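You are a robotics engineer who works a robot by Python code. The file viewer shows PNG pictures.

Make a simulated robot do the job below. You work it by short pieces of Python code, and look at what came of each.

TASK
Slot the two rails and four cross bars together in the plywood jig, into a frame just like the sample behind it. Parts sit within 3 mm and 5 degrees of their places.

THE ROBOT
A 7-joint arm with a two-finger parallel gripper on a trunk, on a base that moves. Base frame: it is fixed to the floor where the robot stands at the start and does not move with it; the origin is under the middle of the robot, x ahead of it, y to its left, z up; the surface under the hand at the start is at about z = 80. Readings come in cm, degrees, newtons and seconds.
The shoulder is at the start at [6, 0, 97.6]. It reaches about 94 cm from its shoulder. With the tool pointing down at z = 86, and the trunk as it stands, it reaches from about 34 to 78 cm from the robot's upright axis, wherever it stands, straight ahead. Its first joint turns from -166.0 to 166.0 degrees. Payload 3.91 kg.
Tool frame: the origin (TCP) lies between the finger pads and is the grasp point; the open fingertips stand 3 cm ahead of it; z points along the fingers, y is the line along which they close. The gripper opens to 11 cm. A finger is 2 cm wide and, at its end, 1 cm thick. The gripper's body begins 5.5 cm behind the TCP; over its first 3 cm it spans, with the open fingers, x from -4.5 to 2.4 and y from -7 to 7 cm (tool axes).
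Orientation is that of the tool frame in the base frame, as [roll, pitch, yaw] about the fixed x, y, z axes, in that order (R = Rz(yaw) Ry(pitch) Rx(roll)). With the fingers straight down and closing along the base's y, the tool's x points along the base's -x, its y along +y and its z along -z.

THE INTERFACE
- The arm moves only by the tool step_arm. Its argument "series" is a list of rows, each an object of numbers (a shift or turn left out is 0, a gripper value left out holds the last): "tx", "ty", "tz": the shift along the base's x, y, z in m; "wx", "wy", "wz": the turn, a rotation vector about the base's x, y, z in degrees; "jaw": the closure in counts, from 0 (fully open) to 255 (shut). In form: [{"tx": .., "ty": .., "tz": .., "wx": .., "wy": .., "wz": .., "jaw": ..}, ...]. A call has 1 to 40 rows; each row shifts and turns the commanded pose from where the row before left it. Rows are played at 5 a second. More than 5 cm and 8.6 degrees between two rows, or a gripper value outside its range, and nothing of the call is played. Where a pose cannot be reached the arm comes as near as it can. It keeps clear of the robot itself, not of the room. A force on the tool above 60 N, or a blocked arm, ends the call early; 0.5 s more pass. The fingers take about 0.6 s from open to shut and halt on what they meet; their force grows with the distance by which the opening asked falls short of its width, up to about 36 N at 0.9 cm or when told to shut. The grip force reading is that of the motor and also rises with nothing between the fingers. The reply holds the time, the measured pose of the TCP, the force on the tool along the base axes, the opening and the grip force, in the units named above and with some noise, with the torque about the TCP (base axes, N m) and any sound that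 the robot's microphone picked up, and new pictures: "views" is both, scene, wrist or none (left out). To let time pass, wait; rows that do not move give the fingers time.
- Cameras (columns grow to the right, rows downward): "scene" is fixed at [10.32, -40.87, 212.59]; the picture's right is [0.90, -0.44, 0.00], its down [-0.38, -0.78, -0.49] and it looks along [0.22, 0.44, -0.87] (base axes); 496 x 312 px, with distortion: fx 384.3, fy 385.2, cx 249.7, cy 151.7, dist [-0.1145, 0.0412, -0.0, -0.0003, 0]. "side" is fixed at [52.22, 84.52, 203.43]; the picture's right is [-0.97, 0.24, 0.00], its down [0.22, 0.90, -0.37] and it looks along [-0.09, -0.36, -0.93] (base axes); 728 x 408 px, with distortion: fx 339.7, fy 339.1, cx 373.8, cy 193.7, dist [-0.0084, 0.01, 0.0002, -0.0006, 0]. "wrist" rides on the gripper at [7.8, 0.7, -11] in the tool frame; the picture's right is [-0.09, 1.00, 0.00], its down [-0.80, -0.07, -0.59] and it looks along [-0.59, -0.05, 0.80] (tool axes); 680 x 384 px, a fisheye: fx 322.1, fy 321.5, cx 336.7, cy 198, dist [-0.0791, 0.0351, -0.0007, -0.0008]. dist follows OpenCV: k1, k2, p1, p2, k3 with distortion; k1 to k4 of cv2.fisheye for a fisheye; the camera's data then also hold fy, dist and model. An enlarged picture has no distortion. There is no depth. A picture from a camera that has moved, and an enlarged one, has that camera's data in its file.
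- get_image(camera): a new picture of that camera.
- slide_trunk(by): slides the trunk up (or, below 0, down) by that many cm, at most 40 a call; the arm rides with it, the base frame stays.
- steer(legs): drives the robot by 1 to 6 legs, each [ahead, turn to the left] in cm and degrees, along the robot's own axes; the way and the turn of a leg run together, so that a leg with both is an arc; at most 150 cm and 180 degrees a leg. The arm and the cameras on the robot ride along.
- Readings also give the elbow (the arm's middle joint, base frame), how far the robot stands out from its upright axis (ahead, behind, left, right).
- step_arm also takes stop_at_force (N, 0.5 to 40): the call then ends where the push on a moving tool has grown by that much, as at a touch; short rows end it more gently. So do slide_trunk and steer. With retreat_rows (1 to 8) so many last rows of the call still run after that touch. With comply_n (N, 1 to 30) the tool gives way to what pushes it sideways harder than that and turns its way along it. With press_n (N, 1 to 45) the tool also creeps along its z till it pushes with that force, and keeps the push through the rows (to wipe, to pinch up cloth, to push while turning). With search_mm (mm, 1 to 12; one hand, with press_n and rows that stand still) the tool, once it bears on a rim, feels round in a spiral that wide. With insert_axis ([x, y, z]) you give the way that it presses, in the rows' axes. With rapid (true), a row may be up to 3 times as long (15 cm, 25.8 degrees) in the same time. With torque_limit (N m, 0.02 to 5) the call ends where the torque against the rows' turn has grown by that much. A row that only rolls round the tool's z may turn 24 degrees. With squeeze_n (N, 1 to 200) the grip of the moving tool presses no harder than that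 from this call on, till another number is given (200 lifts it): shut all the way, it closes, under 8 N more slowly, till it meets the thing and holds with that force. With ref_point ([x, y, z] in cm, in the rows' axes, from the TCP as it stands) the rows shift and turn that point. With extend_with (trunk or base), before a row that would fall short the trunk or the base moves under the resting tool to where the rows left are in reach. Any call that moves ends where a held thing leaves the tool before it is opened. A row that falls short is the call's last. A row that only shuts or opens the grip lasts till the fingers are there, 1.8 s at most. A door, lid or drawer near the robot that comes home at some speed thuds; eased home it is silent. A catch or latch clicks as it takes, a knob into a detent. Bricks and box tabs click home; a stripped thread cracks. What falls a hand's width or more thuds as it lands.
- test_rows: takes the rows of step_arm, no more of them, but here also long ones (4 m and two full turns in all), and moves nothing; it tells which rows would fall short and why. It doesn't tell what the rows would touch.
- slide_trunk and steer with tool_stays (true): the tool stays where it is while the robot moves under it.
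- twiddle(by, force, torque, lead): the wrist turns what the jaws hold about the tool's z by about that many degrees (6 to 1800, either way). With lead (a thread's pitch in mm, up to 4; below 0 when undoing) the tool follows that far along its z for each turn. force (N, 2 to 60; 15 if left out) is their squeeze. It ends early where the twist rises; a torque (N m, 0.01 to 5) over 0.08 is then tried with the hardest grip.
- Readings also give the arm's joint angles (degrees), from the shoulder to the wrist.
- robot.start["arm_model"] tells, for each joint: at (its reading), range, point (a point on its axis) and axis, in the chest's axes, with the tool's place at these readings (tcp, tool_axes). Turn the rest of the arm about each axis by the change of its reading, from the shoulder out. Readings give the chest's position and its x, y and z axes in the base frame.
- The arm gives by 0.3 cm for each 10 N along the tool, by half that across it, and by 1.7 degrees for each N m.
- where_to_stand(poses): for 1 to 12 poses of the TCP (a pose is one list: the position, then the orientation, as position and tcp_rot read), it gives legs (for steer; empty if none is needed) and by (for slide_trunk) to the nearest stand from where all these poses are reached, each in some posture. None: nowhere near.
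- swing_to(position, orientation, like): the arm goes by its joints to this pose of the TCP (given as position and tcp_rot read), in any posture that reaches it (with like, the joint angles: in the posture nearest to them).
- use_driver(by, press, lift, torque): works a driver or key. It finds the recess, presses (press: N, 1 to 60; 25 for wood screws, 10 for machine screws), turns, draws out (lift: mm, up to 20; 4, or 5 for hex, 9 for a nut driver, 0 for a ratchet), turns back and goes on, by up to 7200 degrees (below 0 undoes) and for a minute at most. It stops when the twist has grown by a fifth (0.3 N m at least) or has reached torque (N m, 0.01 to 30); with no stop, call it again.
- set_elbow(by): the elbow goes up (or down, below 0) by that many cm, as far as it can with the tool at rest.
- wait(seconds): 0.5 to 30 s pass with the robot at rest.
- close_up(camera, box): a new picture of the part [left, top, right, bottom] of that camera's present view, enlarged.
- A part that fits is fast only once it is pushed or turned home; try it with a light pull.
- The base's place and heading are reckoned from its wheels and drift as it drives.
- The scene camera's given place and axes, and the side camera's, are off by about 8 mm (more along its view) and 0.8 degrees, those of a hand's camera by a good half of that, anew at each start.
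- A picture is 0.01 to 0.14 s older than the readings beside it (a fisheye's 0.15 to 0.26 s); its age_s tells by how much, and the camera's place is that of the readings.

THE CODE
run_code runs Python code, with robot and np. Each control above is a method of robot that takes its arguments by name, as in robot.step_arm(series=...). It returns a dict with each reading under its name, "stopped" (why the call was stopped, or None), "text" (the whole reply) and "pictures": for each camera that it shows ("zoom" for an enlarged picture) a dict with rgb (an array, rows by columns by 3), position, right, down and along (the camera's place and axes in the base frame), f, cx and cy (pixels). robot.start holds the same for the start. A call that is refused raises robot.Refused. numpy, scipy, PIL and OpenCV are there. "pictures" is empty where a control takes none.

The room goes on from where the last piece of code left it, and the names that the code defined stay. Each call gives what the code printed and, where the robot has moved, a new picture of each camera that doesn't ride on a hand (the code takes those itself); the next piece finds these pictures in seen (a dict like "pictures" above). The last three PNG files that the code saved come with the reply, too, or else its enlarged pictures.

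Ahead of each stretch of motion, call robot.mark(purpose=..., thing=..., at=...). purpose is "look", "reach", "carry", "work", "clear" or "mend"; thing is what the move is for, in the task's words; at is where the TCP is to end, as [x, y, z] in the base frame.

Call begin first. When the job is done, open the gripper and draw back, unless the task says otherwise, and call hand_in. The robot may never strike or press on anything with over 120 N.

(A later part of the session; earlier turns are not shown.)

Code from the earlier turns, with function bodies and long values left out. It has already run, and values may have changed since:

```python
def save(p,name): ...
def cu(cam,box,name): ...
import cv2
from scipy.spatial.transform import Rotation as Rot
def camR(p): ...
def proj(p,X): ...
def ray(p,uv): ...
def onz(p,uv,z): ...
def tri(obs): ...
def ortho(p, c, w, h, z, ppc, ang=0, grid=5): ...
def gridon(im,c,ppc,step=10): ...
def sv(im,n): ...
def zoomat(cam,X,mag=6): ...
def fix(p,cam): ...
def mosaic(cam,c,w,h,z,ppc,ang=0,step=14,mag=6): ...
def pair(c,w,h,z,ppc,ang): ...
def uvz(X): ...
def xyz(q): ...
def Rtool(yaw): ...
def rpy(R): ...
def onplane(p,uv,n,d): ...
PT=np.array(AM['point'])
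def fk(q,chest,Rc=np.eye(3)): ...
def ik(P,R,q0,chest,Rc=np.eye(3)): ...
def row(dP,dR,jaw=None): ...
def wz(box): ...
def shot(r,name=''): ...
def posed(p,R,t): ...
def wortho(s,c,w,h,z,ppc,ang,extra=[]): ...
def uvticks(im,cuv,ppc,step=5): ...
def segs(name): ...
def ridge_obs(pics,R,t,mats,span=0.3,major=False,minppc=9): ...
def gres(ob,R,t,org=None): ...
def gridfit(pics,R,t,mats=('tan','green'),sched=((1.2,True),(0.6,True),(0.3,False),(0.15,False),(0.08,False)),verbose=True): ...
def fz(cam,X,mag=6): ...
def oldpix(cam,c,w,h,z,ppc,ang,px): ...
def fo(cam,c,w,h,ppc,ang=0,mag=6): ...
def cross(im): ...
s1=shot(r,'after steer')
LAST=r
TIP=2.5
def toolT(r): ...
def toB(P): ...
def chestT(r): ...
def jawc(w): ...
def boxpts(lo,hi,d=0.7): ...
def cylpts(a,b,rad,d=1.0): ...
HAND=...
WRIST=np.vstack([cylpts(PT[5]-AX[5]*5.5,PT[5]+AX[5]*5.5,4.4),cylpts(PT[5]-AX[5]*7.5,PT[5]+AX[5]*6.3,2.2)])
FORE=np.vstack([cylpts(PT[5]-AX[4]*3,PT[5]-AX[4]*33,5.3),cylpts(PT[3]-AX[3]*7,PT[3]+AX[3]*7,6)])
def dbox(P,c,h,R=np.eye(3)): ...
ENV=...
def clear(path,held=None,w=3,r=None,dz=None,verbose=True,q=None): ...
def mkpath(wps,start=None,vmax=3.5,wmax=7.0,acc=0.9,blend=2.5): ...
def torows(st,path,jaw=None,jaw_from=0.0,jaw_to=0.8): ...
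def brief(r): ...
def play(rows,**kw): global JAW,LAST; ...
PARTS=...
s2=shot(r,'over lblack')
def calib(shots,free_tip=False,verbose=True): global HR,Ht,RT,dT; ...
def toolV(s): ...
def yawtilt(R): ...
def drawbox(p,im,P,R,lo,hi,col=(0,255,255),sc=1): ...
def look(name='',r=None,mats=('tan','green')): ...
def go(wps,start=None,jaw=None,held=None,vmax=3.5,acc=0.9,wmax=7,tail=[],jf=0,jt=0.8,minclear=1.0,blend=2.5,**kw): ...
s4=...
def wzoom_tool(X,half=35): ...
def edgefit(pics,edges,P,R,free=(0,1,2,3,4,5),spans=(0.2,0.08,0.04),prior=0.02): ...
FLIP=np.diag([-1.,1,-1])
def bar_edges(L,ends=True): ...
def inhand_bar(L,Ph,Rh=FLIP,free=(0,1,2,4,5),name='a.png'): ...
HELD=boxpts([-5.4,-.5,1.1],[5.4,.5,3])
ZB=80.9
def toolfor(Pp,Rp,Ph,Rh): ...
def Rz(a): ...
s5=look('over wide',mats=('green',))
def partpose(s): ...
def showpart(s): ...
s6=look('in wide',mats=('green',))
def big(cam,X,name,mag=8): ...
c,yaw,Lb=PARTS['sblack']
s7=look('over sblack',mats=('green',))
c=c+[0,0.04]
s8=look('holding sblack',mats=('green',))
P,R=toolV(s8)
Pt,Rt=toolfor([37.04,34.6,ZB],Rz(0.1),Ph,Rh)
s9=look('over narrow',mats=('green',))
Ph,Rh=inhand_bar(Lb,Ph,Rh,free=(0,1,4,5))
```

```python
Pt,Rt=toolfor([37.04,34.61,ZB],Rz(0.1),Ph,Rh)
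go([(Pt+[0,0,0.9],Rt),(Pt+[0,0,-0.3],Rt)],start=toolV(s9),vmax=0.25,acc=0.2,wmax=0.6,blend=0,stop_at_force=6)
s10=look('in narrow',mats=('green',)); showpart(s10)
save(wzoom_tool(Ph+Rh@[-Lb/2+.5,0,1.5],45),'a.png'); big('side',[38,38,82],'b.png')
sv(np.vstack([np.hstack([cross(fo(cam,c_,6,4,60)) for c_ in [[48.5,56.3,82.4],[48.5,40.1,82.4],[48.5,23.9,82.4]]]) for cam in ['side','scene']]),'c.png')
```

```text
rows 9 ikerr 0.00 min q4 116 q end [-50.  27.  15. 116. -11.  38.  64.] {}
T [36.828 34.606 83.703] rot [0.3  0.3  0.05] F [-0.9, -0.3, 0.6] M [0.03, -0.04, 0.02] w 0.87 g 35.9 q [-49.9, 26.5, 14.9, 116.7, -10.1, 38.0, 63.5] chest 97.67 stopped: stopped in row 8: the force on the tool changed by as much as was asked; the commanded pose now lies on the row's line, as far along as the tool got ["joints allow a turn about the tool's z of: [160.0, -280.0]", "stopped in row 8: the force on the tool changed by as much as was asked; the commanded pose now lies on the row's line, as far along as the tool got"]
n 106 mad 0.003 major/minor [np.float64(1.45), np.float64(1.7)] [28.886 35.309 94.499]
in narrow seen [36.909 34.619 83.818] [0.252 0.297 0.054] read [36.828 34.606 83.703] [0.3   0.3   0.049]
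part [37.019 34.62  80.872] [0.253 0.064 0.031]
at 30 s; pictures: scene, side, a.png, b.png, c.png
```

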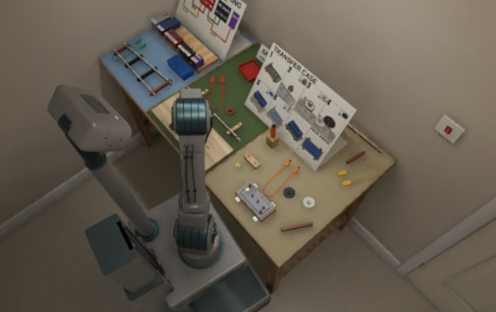

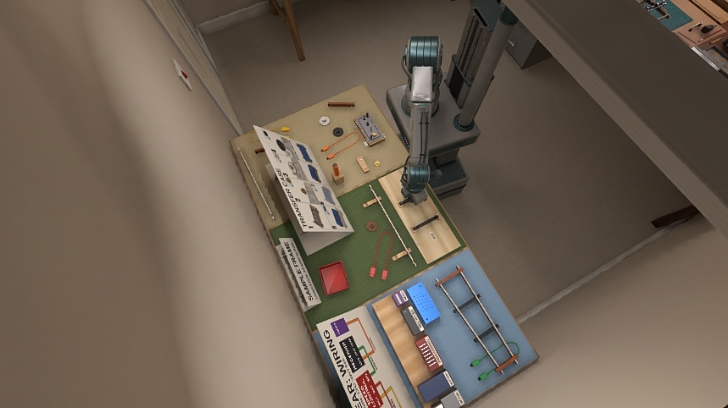

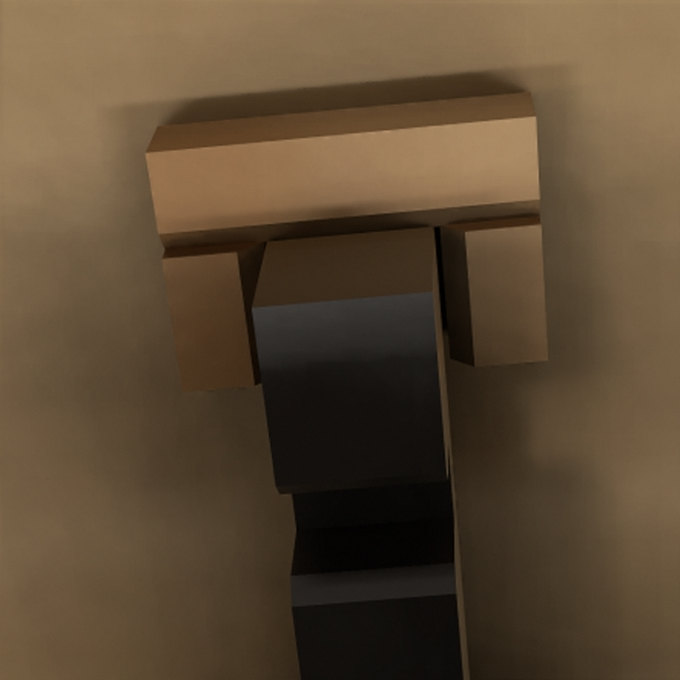

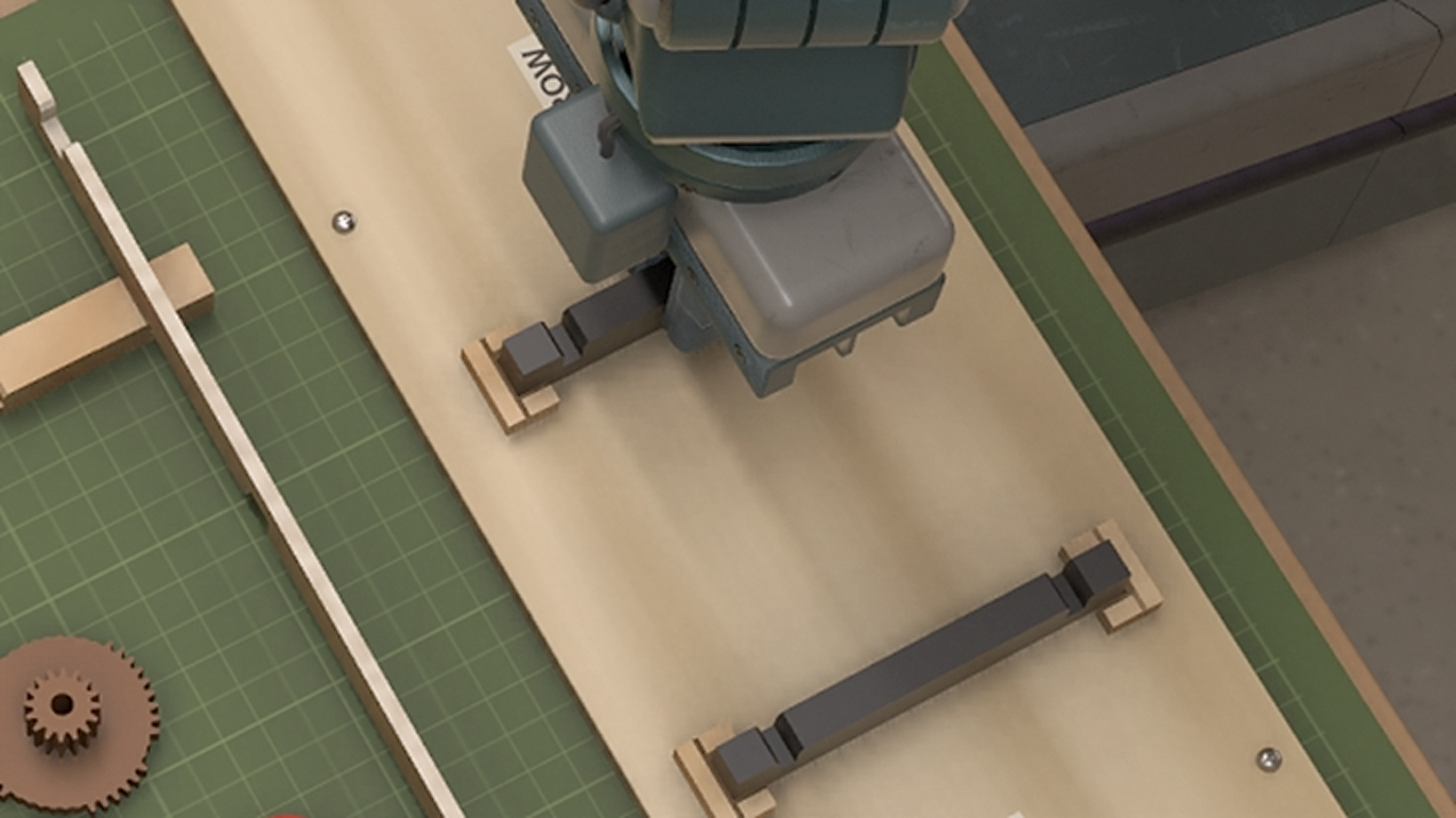

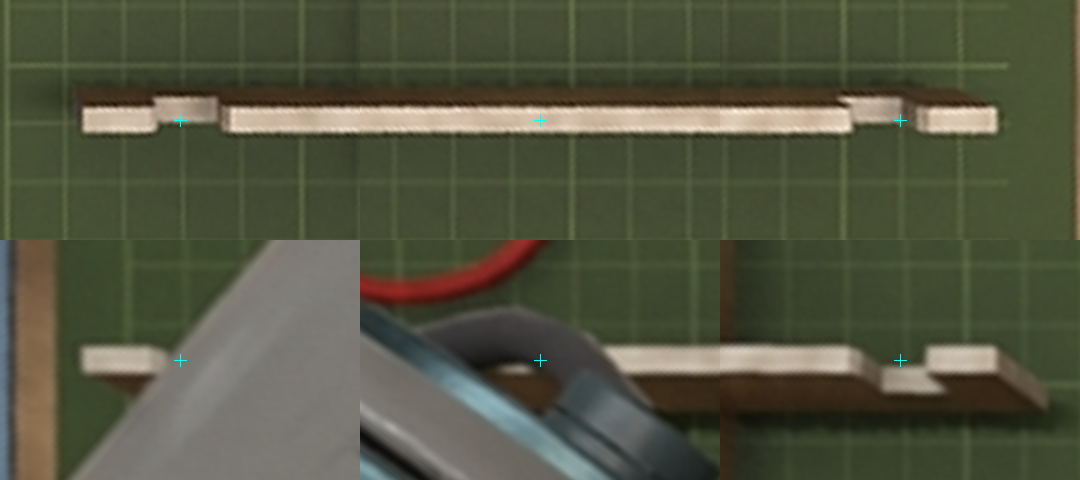

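```python
P,R=toolV(s10)
robot.mark(purpose='clear',thing='short black cross bar',at=toB(P+[0,0,4]))
play([{'jaw':jawc(1.6)},{'jaw':jawc(2.6)}])
c=np.array([48.5,40.11]);yaw=90.0
robot.mark(purpose='reach',thing='first rail',at=toB([*c,83.45]))
go([(P+[0,0,4.5],R),([*c,88.5],Rtool(yaw)),([*c,86],Rtool(yaw))],start=(P,R),tail=[{}],blend=2)
s11=look('over rail1',mats=('green',)); save(s11['full'],'a.png')
sv(cross(wortho(s11,[39,40.1],22,22,82.7,50,0)),'b.png')
```

```text
T [36.84  34.572 83.763] rot [0.2  0.3  0.05] F [0.6, -0.7, -1.0] M [0.02, -0.02, -0.03] w 2.58 g 0.1 q [-50.0, 26.5, 14.8, 116.8, -10.1, 37.9, 63.6] chest 97.67 stopped: None ['mean force: [0.05, 0.02, 0.2]', "joints allow a turn about the tool's z of: [160.0, -280.0]"]
rows 19 ikerr 0.00 min q4 90 q end [-34.  42.  33.  91. -26.  56. -23.] {}
T [48.298 39.992 86.043] rot [-0.24 -0.08 90.05] F [0.6, -0.3, -0.5] M [-0.01, 0.01, 0.01] w 2.58 g 0.0 q [-34.0, 41.1, 32.5, 91.3, -25.6, 55.2, -22.8] chest 97.67 stopped: None ["joints allow a turn about the tool's z of: [250.0, -170.0]"]
n 849 mad 0.007 major/minor [np.float64(1.59), np.float64(1.73)] [47.646 32.    96.671]
over rail1 seen [48.377 40.051 86.014] [-0.152 -0.009 90.107] read [48.298 39.992 86.043] [-0.1  -0.2  90.05]
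at 35 s; pictures: scene, side, a.png, b.png
```

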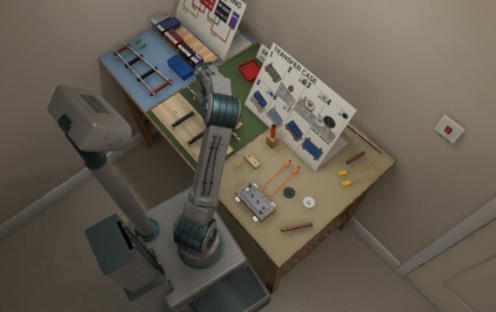

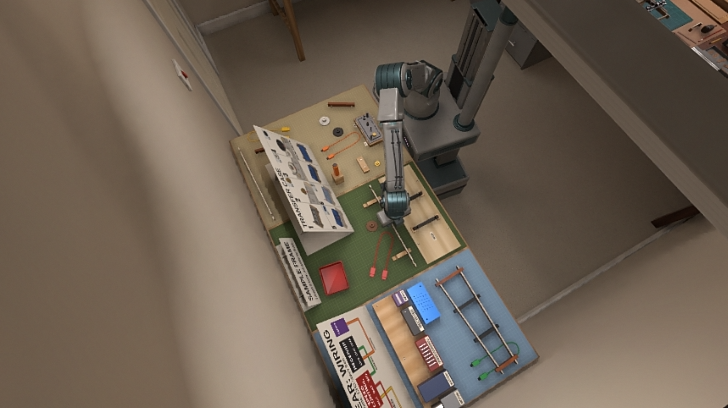

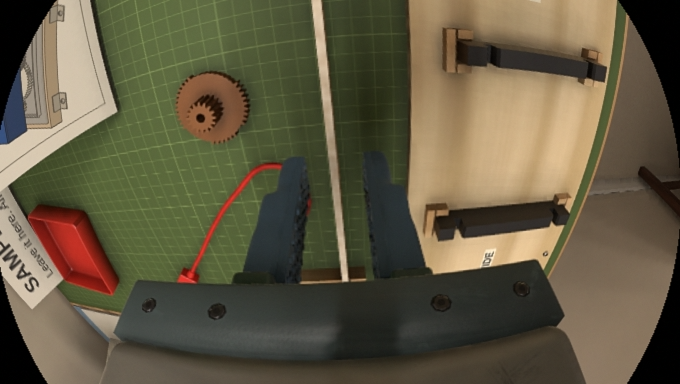

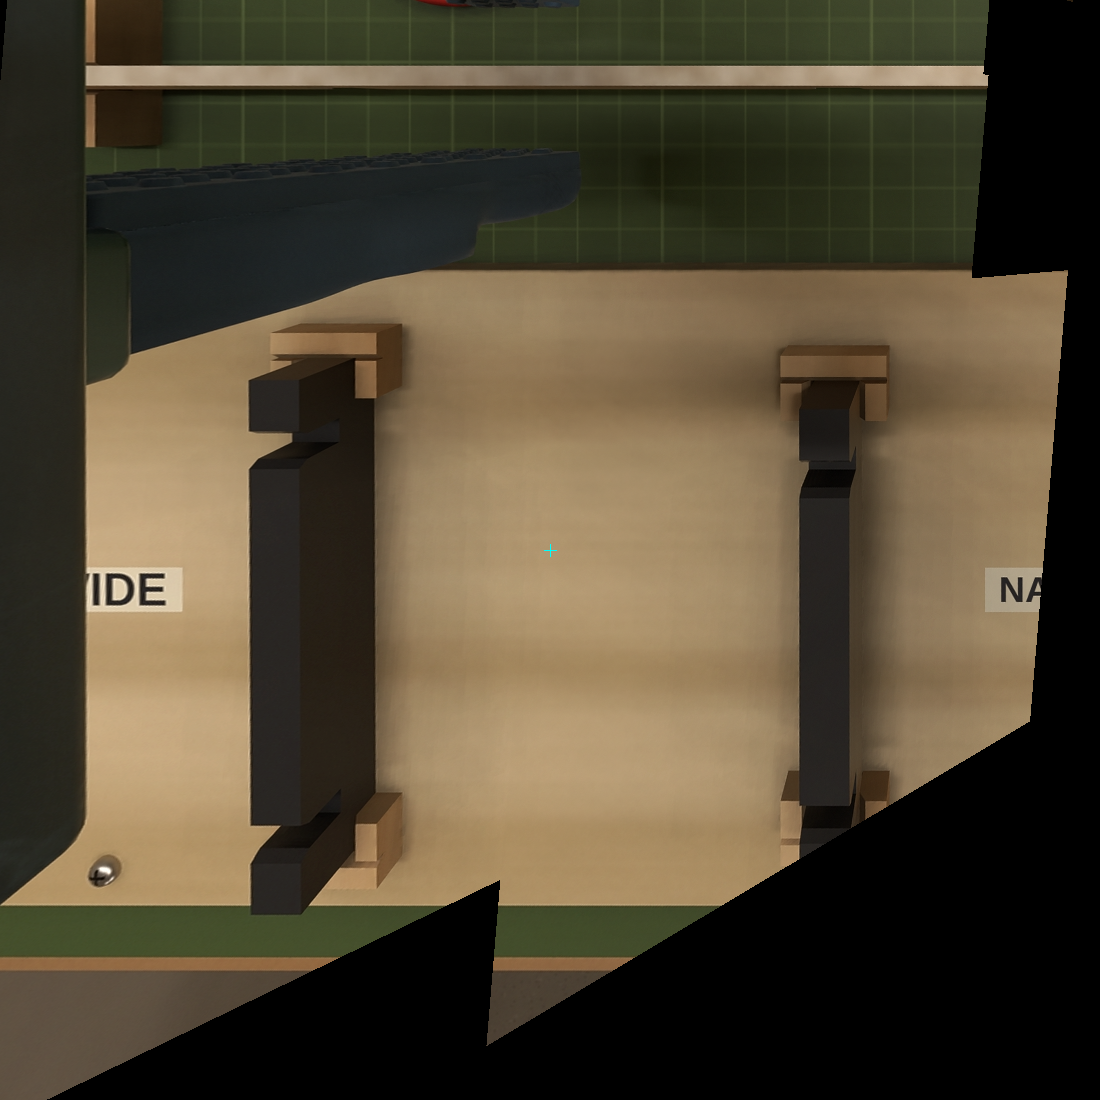

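```python
go([([*c,83.5],Rtool(yaw))],start=toolV(s11),vmax=1.5,acc=0.5,tail=[{'jaw':jawc(1.6)},{'jaw':255},{}])
s12=look('holding rail1',mats=('green',))
LR=35.66
def rail_edges(skip=2.5):
    h=LR/2;E=[]
    for s in (-1,1):
        E+=[([s*h,-.13,1.8],[s*h,.13,1.8])]
        for y in (-.2,.2): E+=[([s*(h-.15),y,1.8],[s*(h-1.05),y,1.8]),([s*15,y,1.8],[s*12.5,y,1.8]),([s*10,y,1.8],[s*7,y,1.8]),([s*4.5,y,1.8],[s*skip,y,1.8])]
    return E
def railviews(Pp,Rp,name='c.png'):
    a=np.degrees(np.arctan2(Rp[1,0],Rp[0,0]))-90
    sv(np.vstack([np.hstack([cross(fo(cam,Pp+Rp@[x,0,1.8],5,4,70,a)) for x in (LR/2,5.5,-5.5,-LR/2)]) for cam in ['side','scene']]),name)
railviews(np.r_[c,80.6],Rz(90)); save(s12['full'],'a.png')
P,R=toolV(s12); Ph=R.T@(np.r_[c,80.6]-P); Rh=R.T@Rz(90); print(Ph,np.degrees(Rot.from_matrix(FLIP@Rh).as_rotvec()))
def inhand_rail(Ph,Rh,xs=(-7,-3,5.5),name='b.png',E=None):
    pics=[wzoom_tool(Ph+Rh@[x,0,1.8],h) for x,h in zip(xs,(45,45,30))]
    E=E or [([a,y,1.8],[b,y,1.8]) for y in (-.2,.2) for a,b in ((-8.3,-6),(-6,-4),(-4,-2))]+[([2,-.2,1.8],[5.5,-.2,1.8])]
    Ph,Rh=edgefit(pics,E,Ph,Rh,(1,5),spans=(.15,.06,.04)); ims=[]
    for p in pics:
        im=np.clip(255*(p['rgb']/255.)**.7,0,255).astype(np.uint8).copy();drawbox(p,im,Ph,Rh,[xs[0]-3,-.2,0],[10,.2,1.8]);ims.append(im)
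    sv(cv2.resize(np.hstack(ims),None,fx=.7,fy=.7,interpolation=cv2.INTER_AREA),name); print('in hand',Ph,np.degrees(Rot.from_matrix(FLIP@Rh).as_rotvec())); return Ph,Rh
Ph[1]=0;Ph,Rh=inhand_rail(Ph,Rh); showpart(s12)
```

```text
rows 5 ikerr 0.00 min q4 91 q end [-35.  44.  31.  92. -27.  53. -22.] {}
T [48.536 40.036 83.353] rot [-0.16 -0.   90.05] F [0.0, 0.5, 0.1] M [0.02, -0.03, -0.03] w 0.3 g 35.1 q [-34.8, 43.3, 31.3, 91.8, -26.9, 52.6, -22.0] chest 97.67 stopped: None ['mean force: [-0.39, 0.12, -0.16]', "joints allow a turn about the tool's z of: [250.0, -170.0]"]
n 643 mad 0.007 major/minor [np.float64(1.53), np.float64(1.73)] [47.791 32.024 94.131]
holding rail1 seen [48.53  40.073 83.473] [-0.163 -0.033 90.091] read [48.536 40.036 83.353] [-0.1  -0.1  90.05]
[-0.045  0.031  2.873] [ 0.033 -0.163 -0.091]
edgefit n 45 mad 0.004 p90 0.007
in hand [-0.045 -0.008  2.873] [ 0.033 -0.163 -0.117]
part [48.539 40.11  80.6  ] [-0.     0.    89.973]
at 37 s; pictures: scene, side, c.png, a.png, b.png
```

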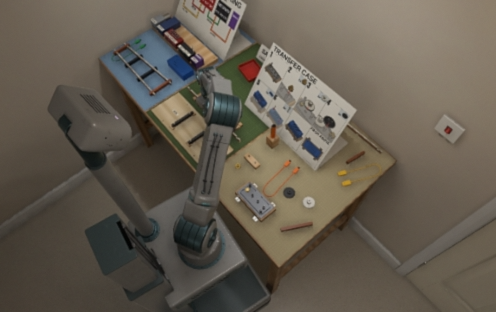

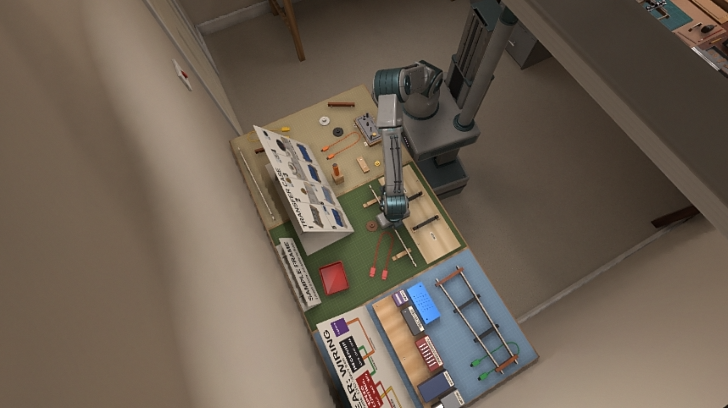

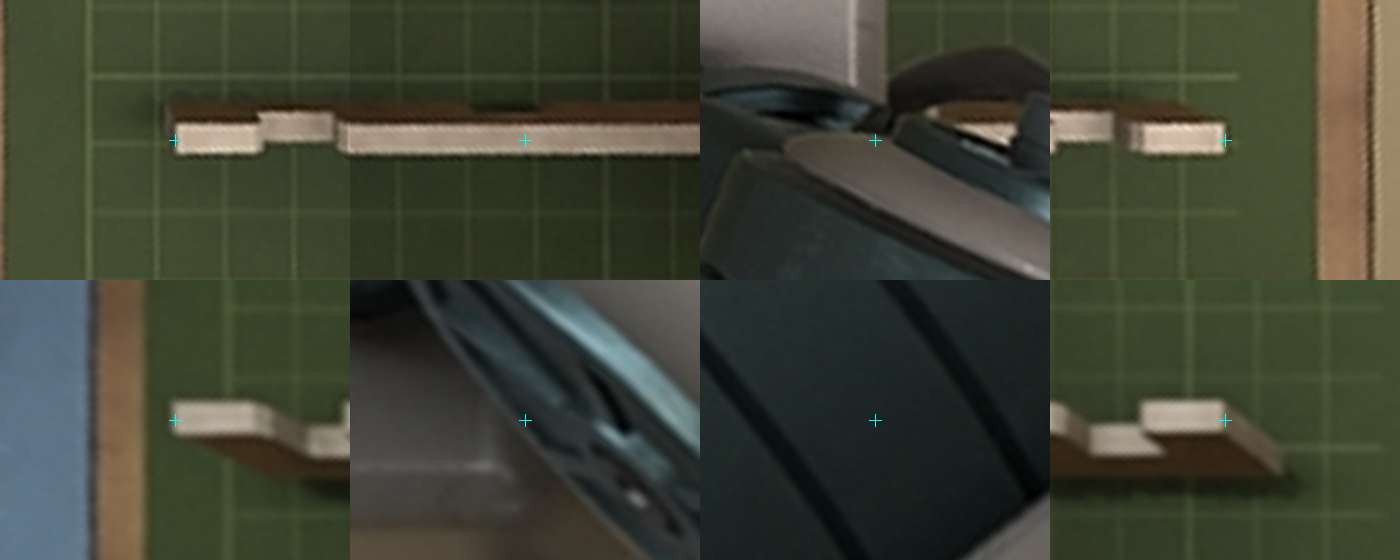

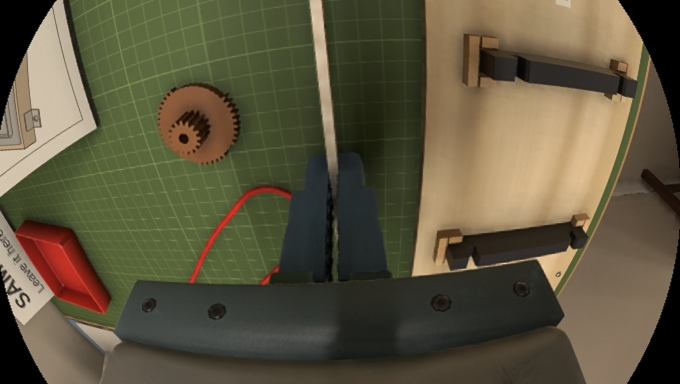

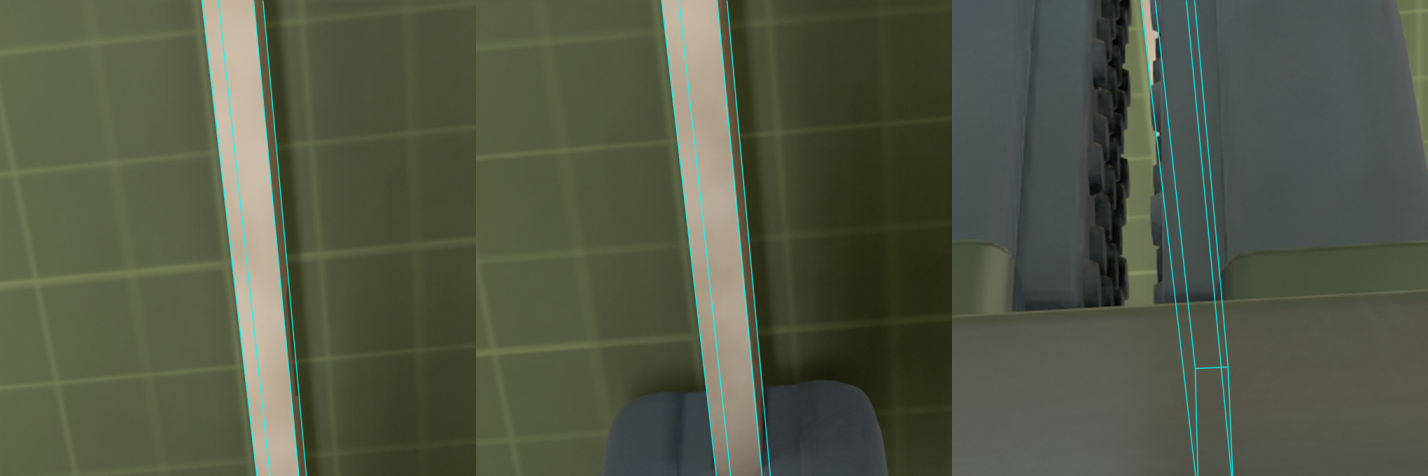

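```python
HELDR=boxpts([-LR/2,-.2,1.1],[LR/2,.2,2.9])
Pt,Rt=toolfor([33.33,40.105,ZB],Rz(92.3),Ph,Rh)
robot.mark(purpose='carry',thing='first rail',at=toB(Pt))
go([(P+[0,0,5.5],R),(Pt+[0,0,5.5],Rt),(Pt+[0,0,2.3],Rt)],start=(P,R),held=HELDR,vmax=2.5,acc=0.6,blend=2,tail=[{}])
s13=look('rail1 hover',mats=('green',)); Ph,Rh=inhand_rail(Ph,Rh); showpart(s13); railviews(*partpose(s13)); save(s13['full'],'a.png')
```

```text
rows 14 ikerr 0.00 min q4 90 q end [-42.  31.  35. 110. -25.  47.  -9.] {'boxes': (4.1, 'held', 1)}
T [33.387 40.013 86.123] rot [-0.07 -0.24 92.25] F [-0.8, 0.2, -0.7] M [-0.01, 0.0, -0.01] w 0.3 g 35.8 q [-42.4, 30.6, 35.0, 110.4, -24.1, 46.1, -9.3] chest 97.67 stopped: None ["joints allow a turn about the tool's z of: [240.0, -190.0]"]
n 315 mad 0.009 major/minor [np.float64(1.72), np.float64(1.81)] [32.942 31.971 96.859]
rail1 hover seen [33.395 40.075 86.227] [ 0.016 -0.152 92.266] read [33.387 40.013 86.123] [ 0.108 -0.196 92.25 ]
edgefit n 46 mad 0.003 p90 0.007
in hand [-0.045 -0.006  2.873] [ 0.033 -0.163 -0.103]
part [33.407 40.121 83.354] [-0.119 -0.173 92.164]
at 40 s; pictures: scene, side, b.png, c.png, a.png
```

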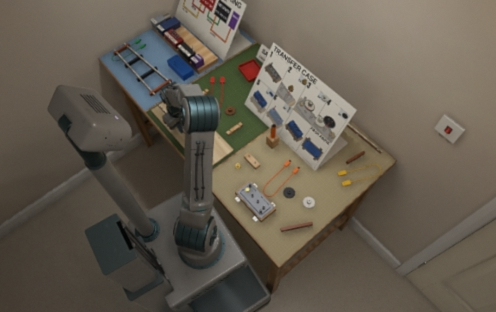

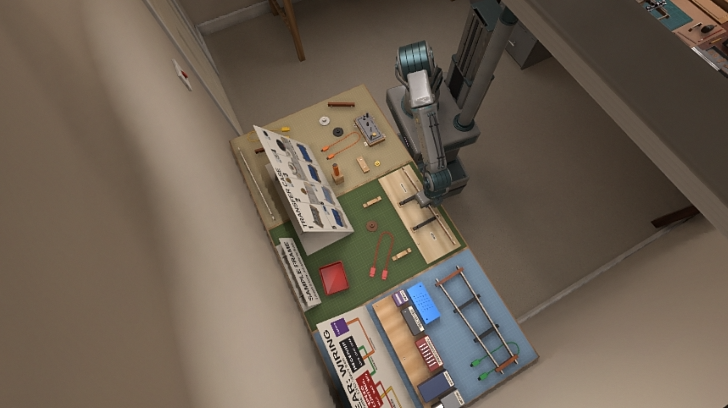

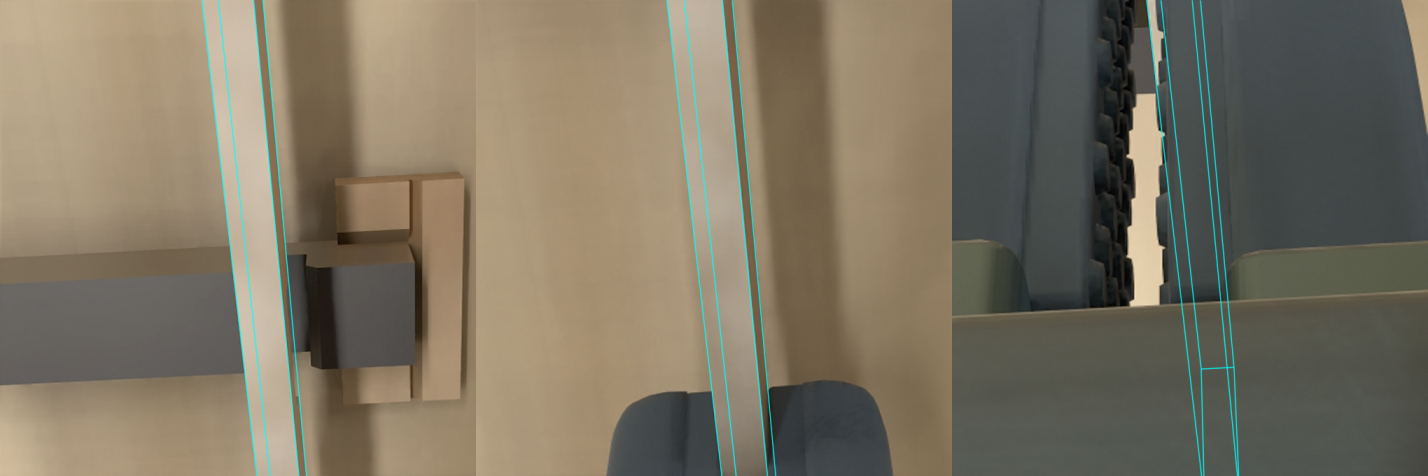

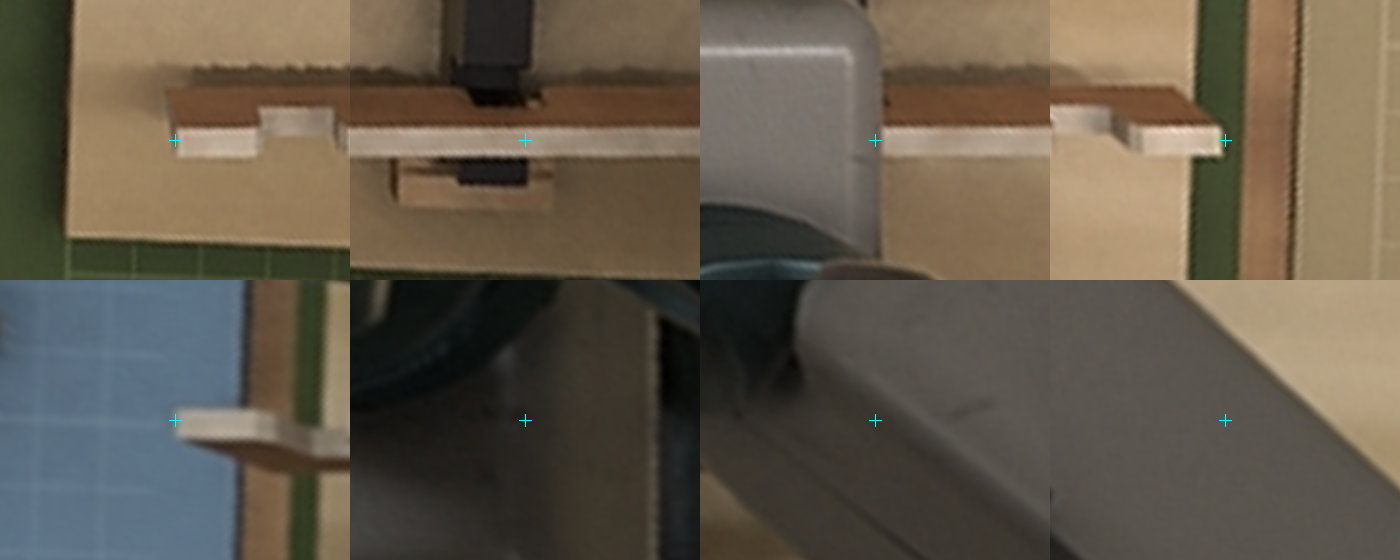

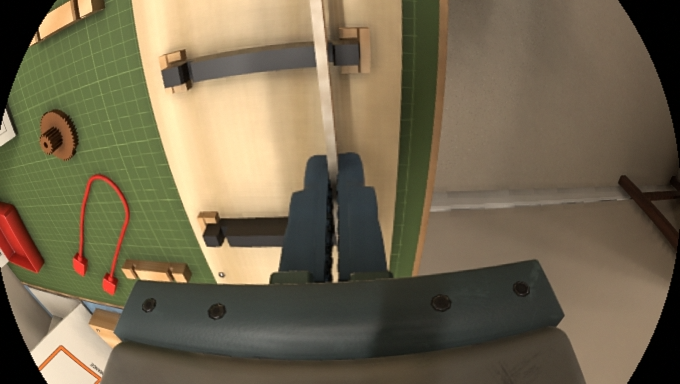

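```python
Pt,Rt=toolfor([33.33,40.105,ZB],Rz(92.3),Ph,Rh)
go([(Pt+[0,0,1.2],Rt)],start=toolV(s13),vmax=0.4,acc=0.2,wmax=0.8,blend=0,tail=[{}])
s14=look('rail1 mouth',mats=('green',)); showpart(s14)
Pp,Rp=partpose(s14)
if np.abs(Pp[:2]-[33.33,40.105]).max()<0.12:
    P,R=toolV(s14); half=np.r_[(Pt-P)[:2]*0.5,0]
    go([(np.r_[Pt[:2],P[2]-0.25]-half,R),(Pt+[0,0,-0.45]-half,R)],start=(P,R),vmax=0.2,acc=0.2,wmax=0.6,blend=0,stop_at_force=10)
    s15=look('rail1 in',mats=('green',)); showpart(s15); railviews(*partpose(s15)); save(wzoom_tool(Ph+Rh@[-5.5,0,1.8],45),'a.png')
```

```text
rows 6 ikerr 0.00 min q4 110 q end [-43.  32.  34. 110. -25.  45.  -9.] {}
T [33.285 39.935 84.873] rot [-0.15 -0.32 92.25] F [-0.1, -0.3, 0.5] M [-0.01, -0.01, -0.01] w 0.3 g 36.1 q [-43.1, 31.7, 34.1, 111.1, -25.2, 44.5, -8.5] chest 97.67 stopped: None ["joints allow a turn about the tool's z of: [240.0, -190.0]"]
n 244 mad 0.008 major/minor [np.float64(1.7), np.float64(1.81)] [32.873 31.905 95.553]
rail1 mouth seen [33.335 40.025 84.934] [ 0.1   -0.23  92.302] read [33.285 39.935 84.873] [ 0.112 -0.296 92.25 ]
part [33.351 40.075 82.061] [-0.2   -0.254 92.2  ]
rows 10 ikerr 0.00 min q4 111 q end [-44.  34.  33. 111. -27.  43.  -8.] {}
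T [33.14  40.136 83.683] rot [-0.16 -0.   92.35] F [-0.5, 0.6, 0.6] M [0.07, 0.06, -0.04] w 0.3 g 35.8 q [-43.9, 33.0, 33.3, 111.0, -26.0, 43.6, -7.8] chest 97.67 stopped: stopped in row 10: the force on the tool changed by as much as was asked; the commanded pose now lies on the row's line, as far along as the tool got ["joints allow a turn about the tool's z of: [240.0, -190.0]", "stopped in row 10: the force on the tool changed by as much as was asked; the commanded pose now lies on the row's line, as far along as the tool got"]
n 190 mad 0.008 major/minor [np.float64(1.65), np.float64(1.78)] [32.837 32.039 94.406]
rail1 in seen [33.276 40.124 83.759] [-0.092 -0.14  92.353] read [33.14  40.136 83.683] [-0.096 -0.104 92.35 ]
part [33.287 40.164 80.885] [-0.103 -0.066 92.25 ]
at 44 s; pictures: scene, side, c.png, a.png
```

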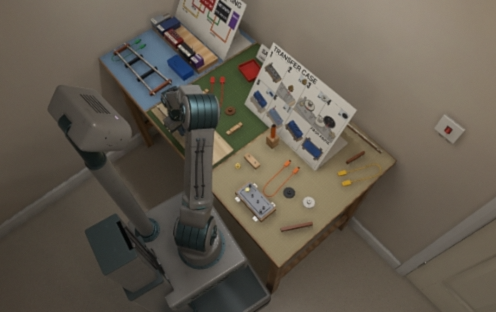

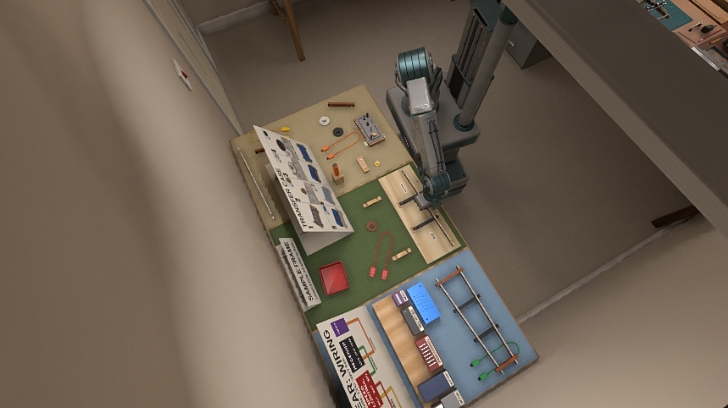

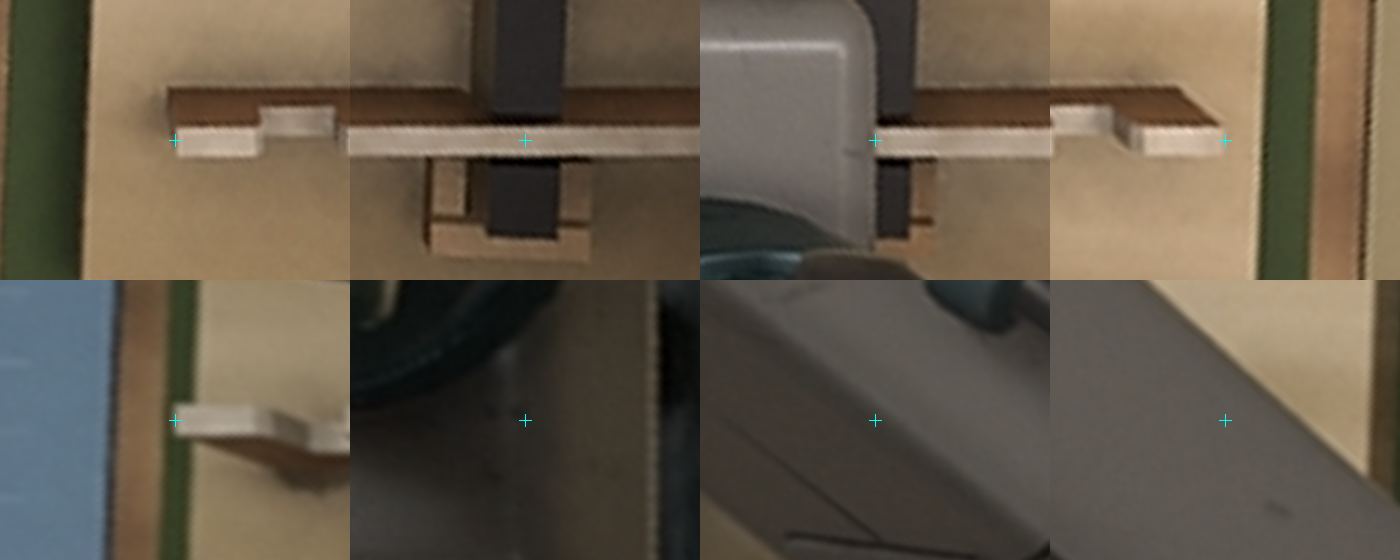

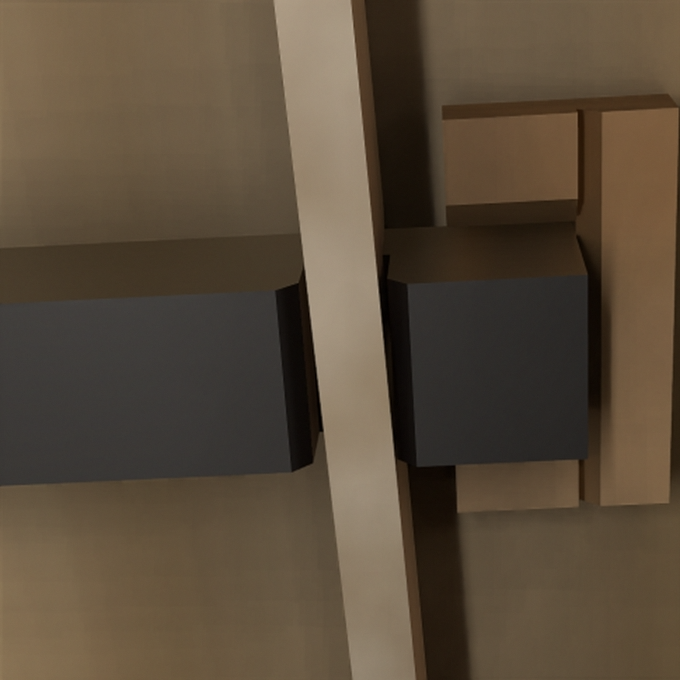

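```python
calib([s1,s2,s4,s5,s7,s8,s9,s11,s12,s13,s14])
ENV['table']=([59,39,70],[32,63,10])
def Rx(a): return Rot.from_euler('x',a,degrees=True).as_matrix()
def Ry(a): return Rot.from_euler('y',a,degrees=True).as_matrix()
C2=np.array([87.40,-0.24,80]);YAW2=92.36
def grasp2(a,b,g,h=0.7):
    Rp=Rz(YAW2)@Rx(-a); Pp=C2+Rz(YAW2)@[0,.2,0]-Rp@[0,.2,0]
    Rl=Ry(-b)@FLIP; tip=np.array([g,0,h+0.95*np.sin(np.radians(b))])
    return Pp+Rp@(tip-Rl[:,2]*TIP),Rp@Rl,Pp,Rp
qs=np.array([-10,60,0,40,0,60,-90.])
for a in (12,15,18,21):
    for b in (25,32,40):
        for g in (-1.5,-2.8):
            P,R,_,_=grasp2(a,b,g); bb,q=clear([(P,R)],w=1.8,q=qs,verbose=False); ch,Rc=chestT(LAST)
            W=P-R[:,2]*20.5; print(a,b,g,'reach %.1f'%np.linalg.norm(W-(ch+Rc@PT[1])),q.round(0),{k:v[:2] for k,v in bb.items() if v[0]<5})
```

```text
x [-0.129  0.08  -0.179  0.145  0.124  0.467 -0.095  0.239  0.29  -0.355  0.948  0.091] Ht [  8.056   0.724 -10.637] 
res [ 1.1 -0.6 -1.3 -0.3 -1.2 -1.9 -0.2 -0.2  0.8  0.7  0.1  0.9]
[[ 2.1 -1.6 -1.4 -1.3  0.   1.4]
 [-1.8 -0.1 -0.7  0.1  1.2 -1. ]
 [-0.4  0.2 -0.8 -1.6 -0.5  0. ]
 [ 2.1 -0.5  1.1 -0.1  3.1  0.6]
 [ 0.5  1.3 -0.5  0.5 -1.5 -0.6]
 [-0.8  0.  -1.  -0.4  0.4  0.2]
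 [-0.4  1.4  2.5  1.  -0.2 -0.4]
 [ 0.4 -0.2 -1.4  0.2  1.4  0.4]
 [-1.  -0.5  1.1  0.1  0.1  0.3]
 [-0.8 -0.3  0.9 -0.2 -0.1  0. ]
 [-0.1  0.2  0.1  0.6  0.1  0.4]]
12 25 -1.5 reach 72.9 [   3.   75.   14.   25.   13.   74. -106.] {'placard': (-0.2, 'fore'), 'fin': (3.7, 'hand'), 'wall': (0.3, 'hand'), 'table': (0.3, 'fingers')}
12 25 -2.8 reach 73.1 [   4.   77.   14.   21.   13.   76. -106.] {'placard': (0.5, 'fore'), 'wall': (0.3, 'hand'), 'table': (0.3, 'fingers')}
12 32 -1.5 reach 73.6 [   4.   82.   17.   12.   17.   82. -107.] {'placard': (1.2, 'fore'), 'fin': (4.9, 'hand'), 'wall': (0.1, 'hand'), 'table': (0.3, 'fingers')}
12 32 -2.8 reach 73.9 [   5.   82.   18.   12.   17.   83. -108.] {'placard': (2.2, 'fore'), 'wall': (0.1, 'hand'), 'table': (0.3, 'fingers')}
12 40 -1.5 reach 74.5 [   6.   84.   22.   12.   20.   84. -110.] {'placard': (3.1, 'fore'), 'fin': (4.9, 'fingers'), 'wall': (-0.1, 'hand'), 'table': (0.3, 'fingers')}
12 40 -2.8 reach 74.8 [   7.   84.   21.   12.   20.   84. -111.] {'placard': (4.1, 'fore'), 'wall': (-0.1, 'hand'), 'table': (0.3, 'fingers')}
15 25 -1.5 reach 71.8 [   5.   70.   16.   36.   14.   66. -109.] {'placard': (0.0, 'fore'), 'fin': (3.6, 'hand'), 'wall': (0.8, 'hand'), 'table': (0.2, 'fingers')}
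15 25 -2.8 reach 72.0 [   6.   71.   16.   34.   14.   67. -110.] {'placard': (0.9, 'fore'), 'fin': (4.8, 'hand'), 'wall': (0.7, 'hand'), 'table': (0.2, 'fingers')}
15 32 -1.5 reach 72.5 [   7.   74.   19.   29.   17.   71. -112.] {'placard': (1.9, 'fore'), 'fin': (4.8, 'hand'), 'wall': (0.6, 'hand'), 'table': (0.2, 'fingers')}
15 32 -2.8 reach 72.8 [   7.   76.   19.   26.   17.   74. -112.] {'placard': (2.9, 'fore'), 'wall': (0.5, 'hand'), 'table': (0.2, 'fingers')}
15 40 -1.5 reach 73.5 [   6.   84.   22.   12.   21.   83. -112.] {'placard': (3.3, 'fore'), 'fin': (4.9, 'fingers'), 'wall': (0.3, 'hand'), 'table': (0.2, 'fingers')}
15 40 -2.8 reach 73.9 [   7.   84.   22.   12.   21.   83. -113.] {'placard': (4.3, 'fore'), 'wall': (0.3, 'hand'), 'table': (0.2, 'fingers')}
18 25 -1.5 reach 70.7 [   7.   67.   17.   43.   14.   59. -112.] {'placard': (0.0, 'fore'), 'fin': (3.5, 'hand'), 'wall': (1.3, 'hand'), 'table': (0.1, 'fingers')}
18 25 -2.8 reach 70.9 [   7.   68.   17.   42.   14.   61. -112.] {'placard': (1.2, 'fore'), 'fin': (4.8, 'hand'), 'wall': (1.2, 'hand'), 'table': (0.1, 'fingers')}
18 32 -1.5 reach 71.5 [   9.   71.   21.   38.   18.   65. -115.] {'placard': (2.2, 'fore'), 'fin': (4.7, 'hand'), 'wall': (1.0, 'hand'), 'table': (0.1, 'fingers')}
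18 32 -2.8 reach 71.8 [   9.   72.   20.   36.   18.   66. -116.] {'placard': (3.3, 'fore'), 'wall': (1.0, 'hand'), 'table': (0.1, 'fingers')}
18 40 -1.5 reach 72.6 [  10.   77.   24.   29.   21.   73. -118.] {'placard': (4.2, 'fore'), 'fin': (4.8, 'fingers'), 'wall': (0.7, 'hand'), 'table': (0.1, 'fingers')}
18 40 -2.8 reach 72.9 [  10.   79.   23.   24.   21.   75. -118.] {'wall': (0.7, 'hand'), 'table': (0.1, 'fingers')}
21 25 -1.5 reach 69.6 [   8.   65.   19.   49.   14.   54. -114.] {'placard': (0.2, 'fore'), 'fin': (3.5, 'hand'), 'wall': (1.8, 'hand'), 'table': (0.0, 'fingers')}
21 25 -2.8 reach 69.9 [   9.   66.   19.   48.   14.   55. -115.] {'placard': (1.4, 'fore'), 'fin': (4.8, 'hand'), 'wall': (1.7, 'hand'), 'table': (0.0, 'fingers')}
21 32 -1.5 reach 70.5 [  11.   69.   22.   44.   18.   59. -118.] {'placard': (2.5, 'fore'), 'fin': (4.7, 'fingers'), 'wall': (1.5, 'hand'), 'table': (0.0, 'fingers')}
21 32 -2.8 reach 70.8 [  11.   69.   22.   42.   18.   60. -119.] {'placard': (3.6, 'fore'), 'wall': (1.5, 'hand'), 'table': (0.0, 'fingers')}
21 40 -1.5 reach 71.7 [  12.   74.   25.   37.   21.   66. -121.] {'placard': (4.6, 'fore'), 'fin': (4.8, 'fingers'), 'wall': (1.2, 'hand'), 'table': (0.0, 'fingers')}
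21 40 -2.8 reach 72.0 [  12.   75.   25.   34.   21.   68. -122.] {'wall': (1.1, 'hand'), 'table': (0.0, 'fingers')}
at 44 s; pictures: none, as the robot has not moved
```

```python
ENV['switch']=([91.2,-32.4,111.4],[1,4.1,4.1]); TAB=ENV.pop('table')
A_,B_,G_=20,32,-2.5
Pg,Rg,Pp2,Rp2=grasp2(A_,B_,G_,0.68); Pg=Pg-0.25*Rp2[:,1]; Pp2=Pp2-0.25*Rp2[:,1]
def lean(tip,a,b=B_,yaw=YAW2): R=Rz(yaw)@Rx(-a)@Ry(-b)@FLIP; return np.array(tip,float)-R[:,2]*TIP,R
print(Pg,Pg+Rg[:,2]*TIP)
P,R=toolV(s15)
WIN=[(P+[0,0,7],R),lean([42,12,94],5,10),lean([58,-12,92],15,26),lean([72,-14,88.5],20),lean([83,-10,86.5],20)]
WIN2=[(Pg+2.6*Rp2[:,2]-0.8*Rp2[:,0],Rg)]
st,path=mkpath(WIN+WIN2+[(Pg,Rg)],start=(P,R)); bb,q=clear(path,w=2); print(robot.test_rows(series=torows(st,path)[:40])['text'])
Ph2=Rg.T@(Pp2-Pg);Rh2=Rg.T@Rp2; HELD2=boxpts([-LR/2,-.2,0],[LR/2,.2,1.8])@Rh2.T+Ph2
Pt,Rt=toolfor([40.72,40.14,ZB],Rz(87.5),Ph2,Rh2)
WOUT=[(Pg+3.5*Rp2[:,2],Rg),lean([84.5,-7,94],27),lean([83.5,-8,111],34),lean([73,-7,112],28),lean([50,14,102],10,yaw=90),(Pt+[0,0,8],Rt),(Pt+[0,0,2.3],Rt)]
st2,path2=mkpath(WOUT,start=(Pg,Rg)); bb,q2=clear(path2,w=.5,held=HELD2,q=q)
for i in range(0,len(path2),2):
    bb,q=clear(path2[i:i+2],w=.5,held=HELD2,q=q,verbose=False); print(i,q.round(0),{k:v[:2] for k,v in bb.items() if v[0]<5})
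print(robot.test_rows(series=torows((P,R),WIN+WIN2+[(Pg,Rg)]+WOUT))['text'])
```

```text
[86.651 -4.099 83.258] [87.321 -2.745 81.266]
rows 34 ikerr 0.00 min q4 39 q end [   5.   69.    6.   39.   33.   65. -122.] {'placard': (2.6, 'fore', 33), 'fin': (5.5, 'fingers', 32), 'wall': (1.1, 'hand', 33)}
every row is in reach
rows 35 ikerr 0.00 min q4 40 q end [-21.  25.  34. 126.  41.  13. -83.] {'placard': (2.4, 'hand', 6), 'fin': (2.4, 'held', 6), 'wall': (1.2, 'hand', 0), 'boxes': (5.9, 'held', 32)}
0 [   6.   67.    6.   43.   34.   65. -123.] {'placard': (2.6, 'fore'), 'wall': (1.2, 'hand')}
2 [   8.   60.    7.   49.   34.   64. -125.] {'placard': (3.0, 'wrist'), 'fin': (3.9, 'held'), 'wall': (2.3, 'hand')}
4 [  11.   53.    8.   52.   36.   65. -128.] {'placard': (2.8, 'hand'), 'fin': (2.7, 'held'), 'wall': (4.0, 'hand')}
6 [  12.   49.    8.   50.   36.   68. -126.] {'placard': (2.4, 'hand'), 'fin': (2.4, 'held')}
8 [  12.   47.    8.   44.   36.   73. -123.] {'placard': (3.6, 'fingers'), 'fin': (4.4, 'held')}
10 [  14.   39.    9.   53.   36.   74. -123.] {'placard': (4.2, 'held')}
12 [  16.   27.    9.   70.   37.   72. -125.] {'placard': (4.1, 'held')}
14 [  14.   19.    9.   84.   37.   68. -124.] {}
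16 [  12.   13.   11.   97.   37.   64. -122.] {}
18 [   9.    7.   12.  107.   38.   60. -118.] {}
20 [   6.    2.   15.  116.   39.   57. -113.] {}
22 [   2.   -1.   19.  122.   40.   51. -107.] {}
24 [  -3.    2.   24.  125.   41.   43. -100.] {}
26 [ -9.   6.  28. 126.  41.  35. -92.] {}
28 [-18.  12.  30. 125.  39.  27. -83.] {}
30 [-24.  19.  31. 124.  39.  19. -78.] {}
32 [-22.  24.  34. 126.  40.  13. -83.] {}
34 [-21.  25.  34. 126.  41.  13. -83.] {}
every row is in reach
at 44 s; pictures: scene, side
```

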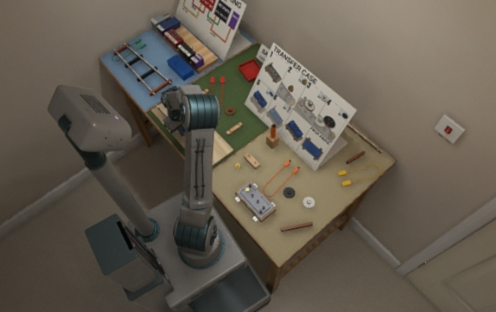

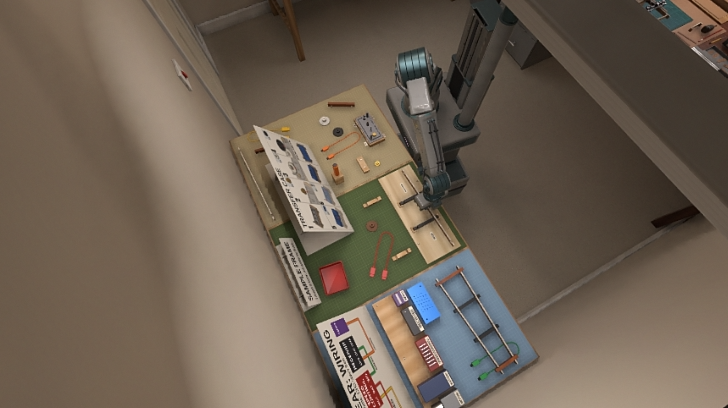

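```python
robot.mark(purpose='clear',thing='first rail',at=toB(P+[0,0,6]))
play([{'jaw':jawc(1.3)},{'jaw':jawc(1.9)}])
robot.mark(purpose='reach',thing='second rail',at=toB(Pg))
go(WIN,start=(P,R),tail=[{}])
s16=look('near rail2',mats=('tan',)); save(s16['full'],'a.png')
def overlay(cam,X,name,mag=3,s=None):
    q1=fz(cam,X,mag); im=cv2.resize(np.clip(255*(q1['rgb']/255.)**.75,0,255).astype(np.uint8),None,fx=2,fy=2,interpolation=cv2.INTER_CUBIC)
    P,R,Ts=fk(np.array(LAST['joint angles']),*chestT(LAST))
    for X,col in ((HAND@R.T+P,(0,255,255)),(WRIST@Ts[4][0].T+Ts[4][1],(255,255,0)),(FORE@Ts[3][0].T+Ts[3][1],(255,0,0))):
        cv2.polylines(im,[cv2.convexHull((proj(q1,X)*2).astype(np.int32))],True,col,1)
    sv(im,name)
overlay('side',[78,-12,95],'b.png'); overlay('scene',[78,-12,95],'c.png')
```

```text
T [33.085 40.11  83.715] rot [-0.16 -0.   92.31] F [0.2, 0.0, -0.3] M [0.03, 0.0, 0.02] w 1.88 g 0.1 q [-43.9, 33.0, 33.3, 111.2, -26.0, 43.5, -7.8] chest 97.67 stopped: None ['mean force: [-0.1, 0.04, 0.3]', "joints allow a turn about the tool's z of: [240.0, -190.0]"]
rows 31 ikerr 0.00 min q4 50 q end [  13.   60.    7.   50.   34.   67. -128.] {'wall': (5.4, 'hand', 30)}
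T [ 82.44  -11.348  88.475] rot [ 10.5  -40.35  94.64] F [0.1, -0.4, 0.8] M [0.0, -0.01, 0.01] w 1.88 g 0.0 q [13.8, 60.1, 9.7, 50.0, 30.7, 67.0, -127.0] chest 97.67 stopped: None ["joints allow a turn about the tool's z of: [310.0, -50.0]"]
n 490 mad 0.009 major/minor [np.float64(1.63), np.float64(1.89)] [ 80.807 -23.802  92.741]
near rail2 seen [ 82.556 -11.26   88.476] [ 33.149 -16.369  98.373] read [ 82.44  -11.348  88.475] [ 33.099 -16.291  98.424]
at 52 s; pictures: scene, side, a.png, b.png, c.png
```

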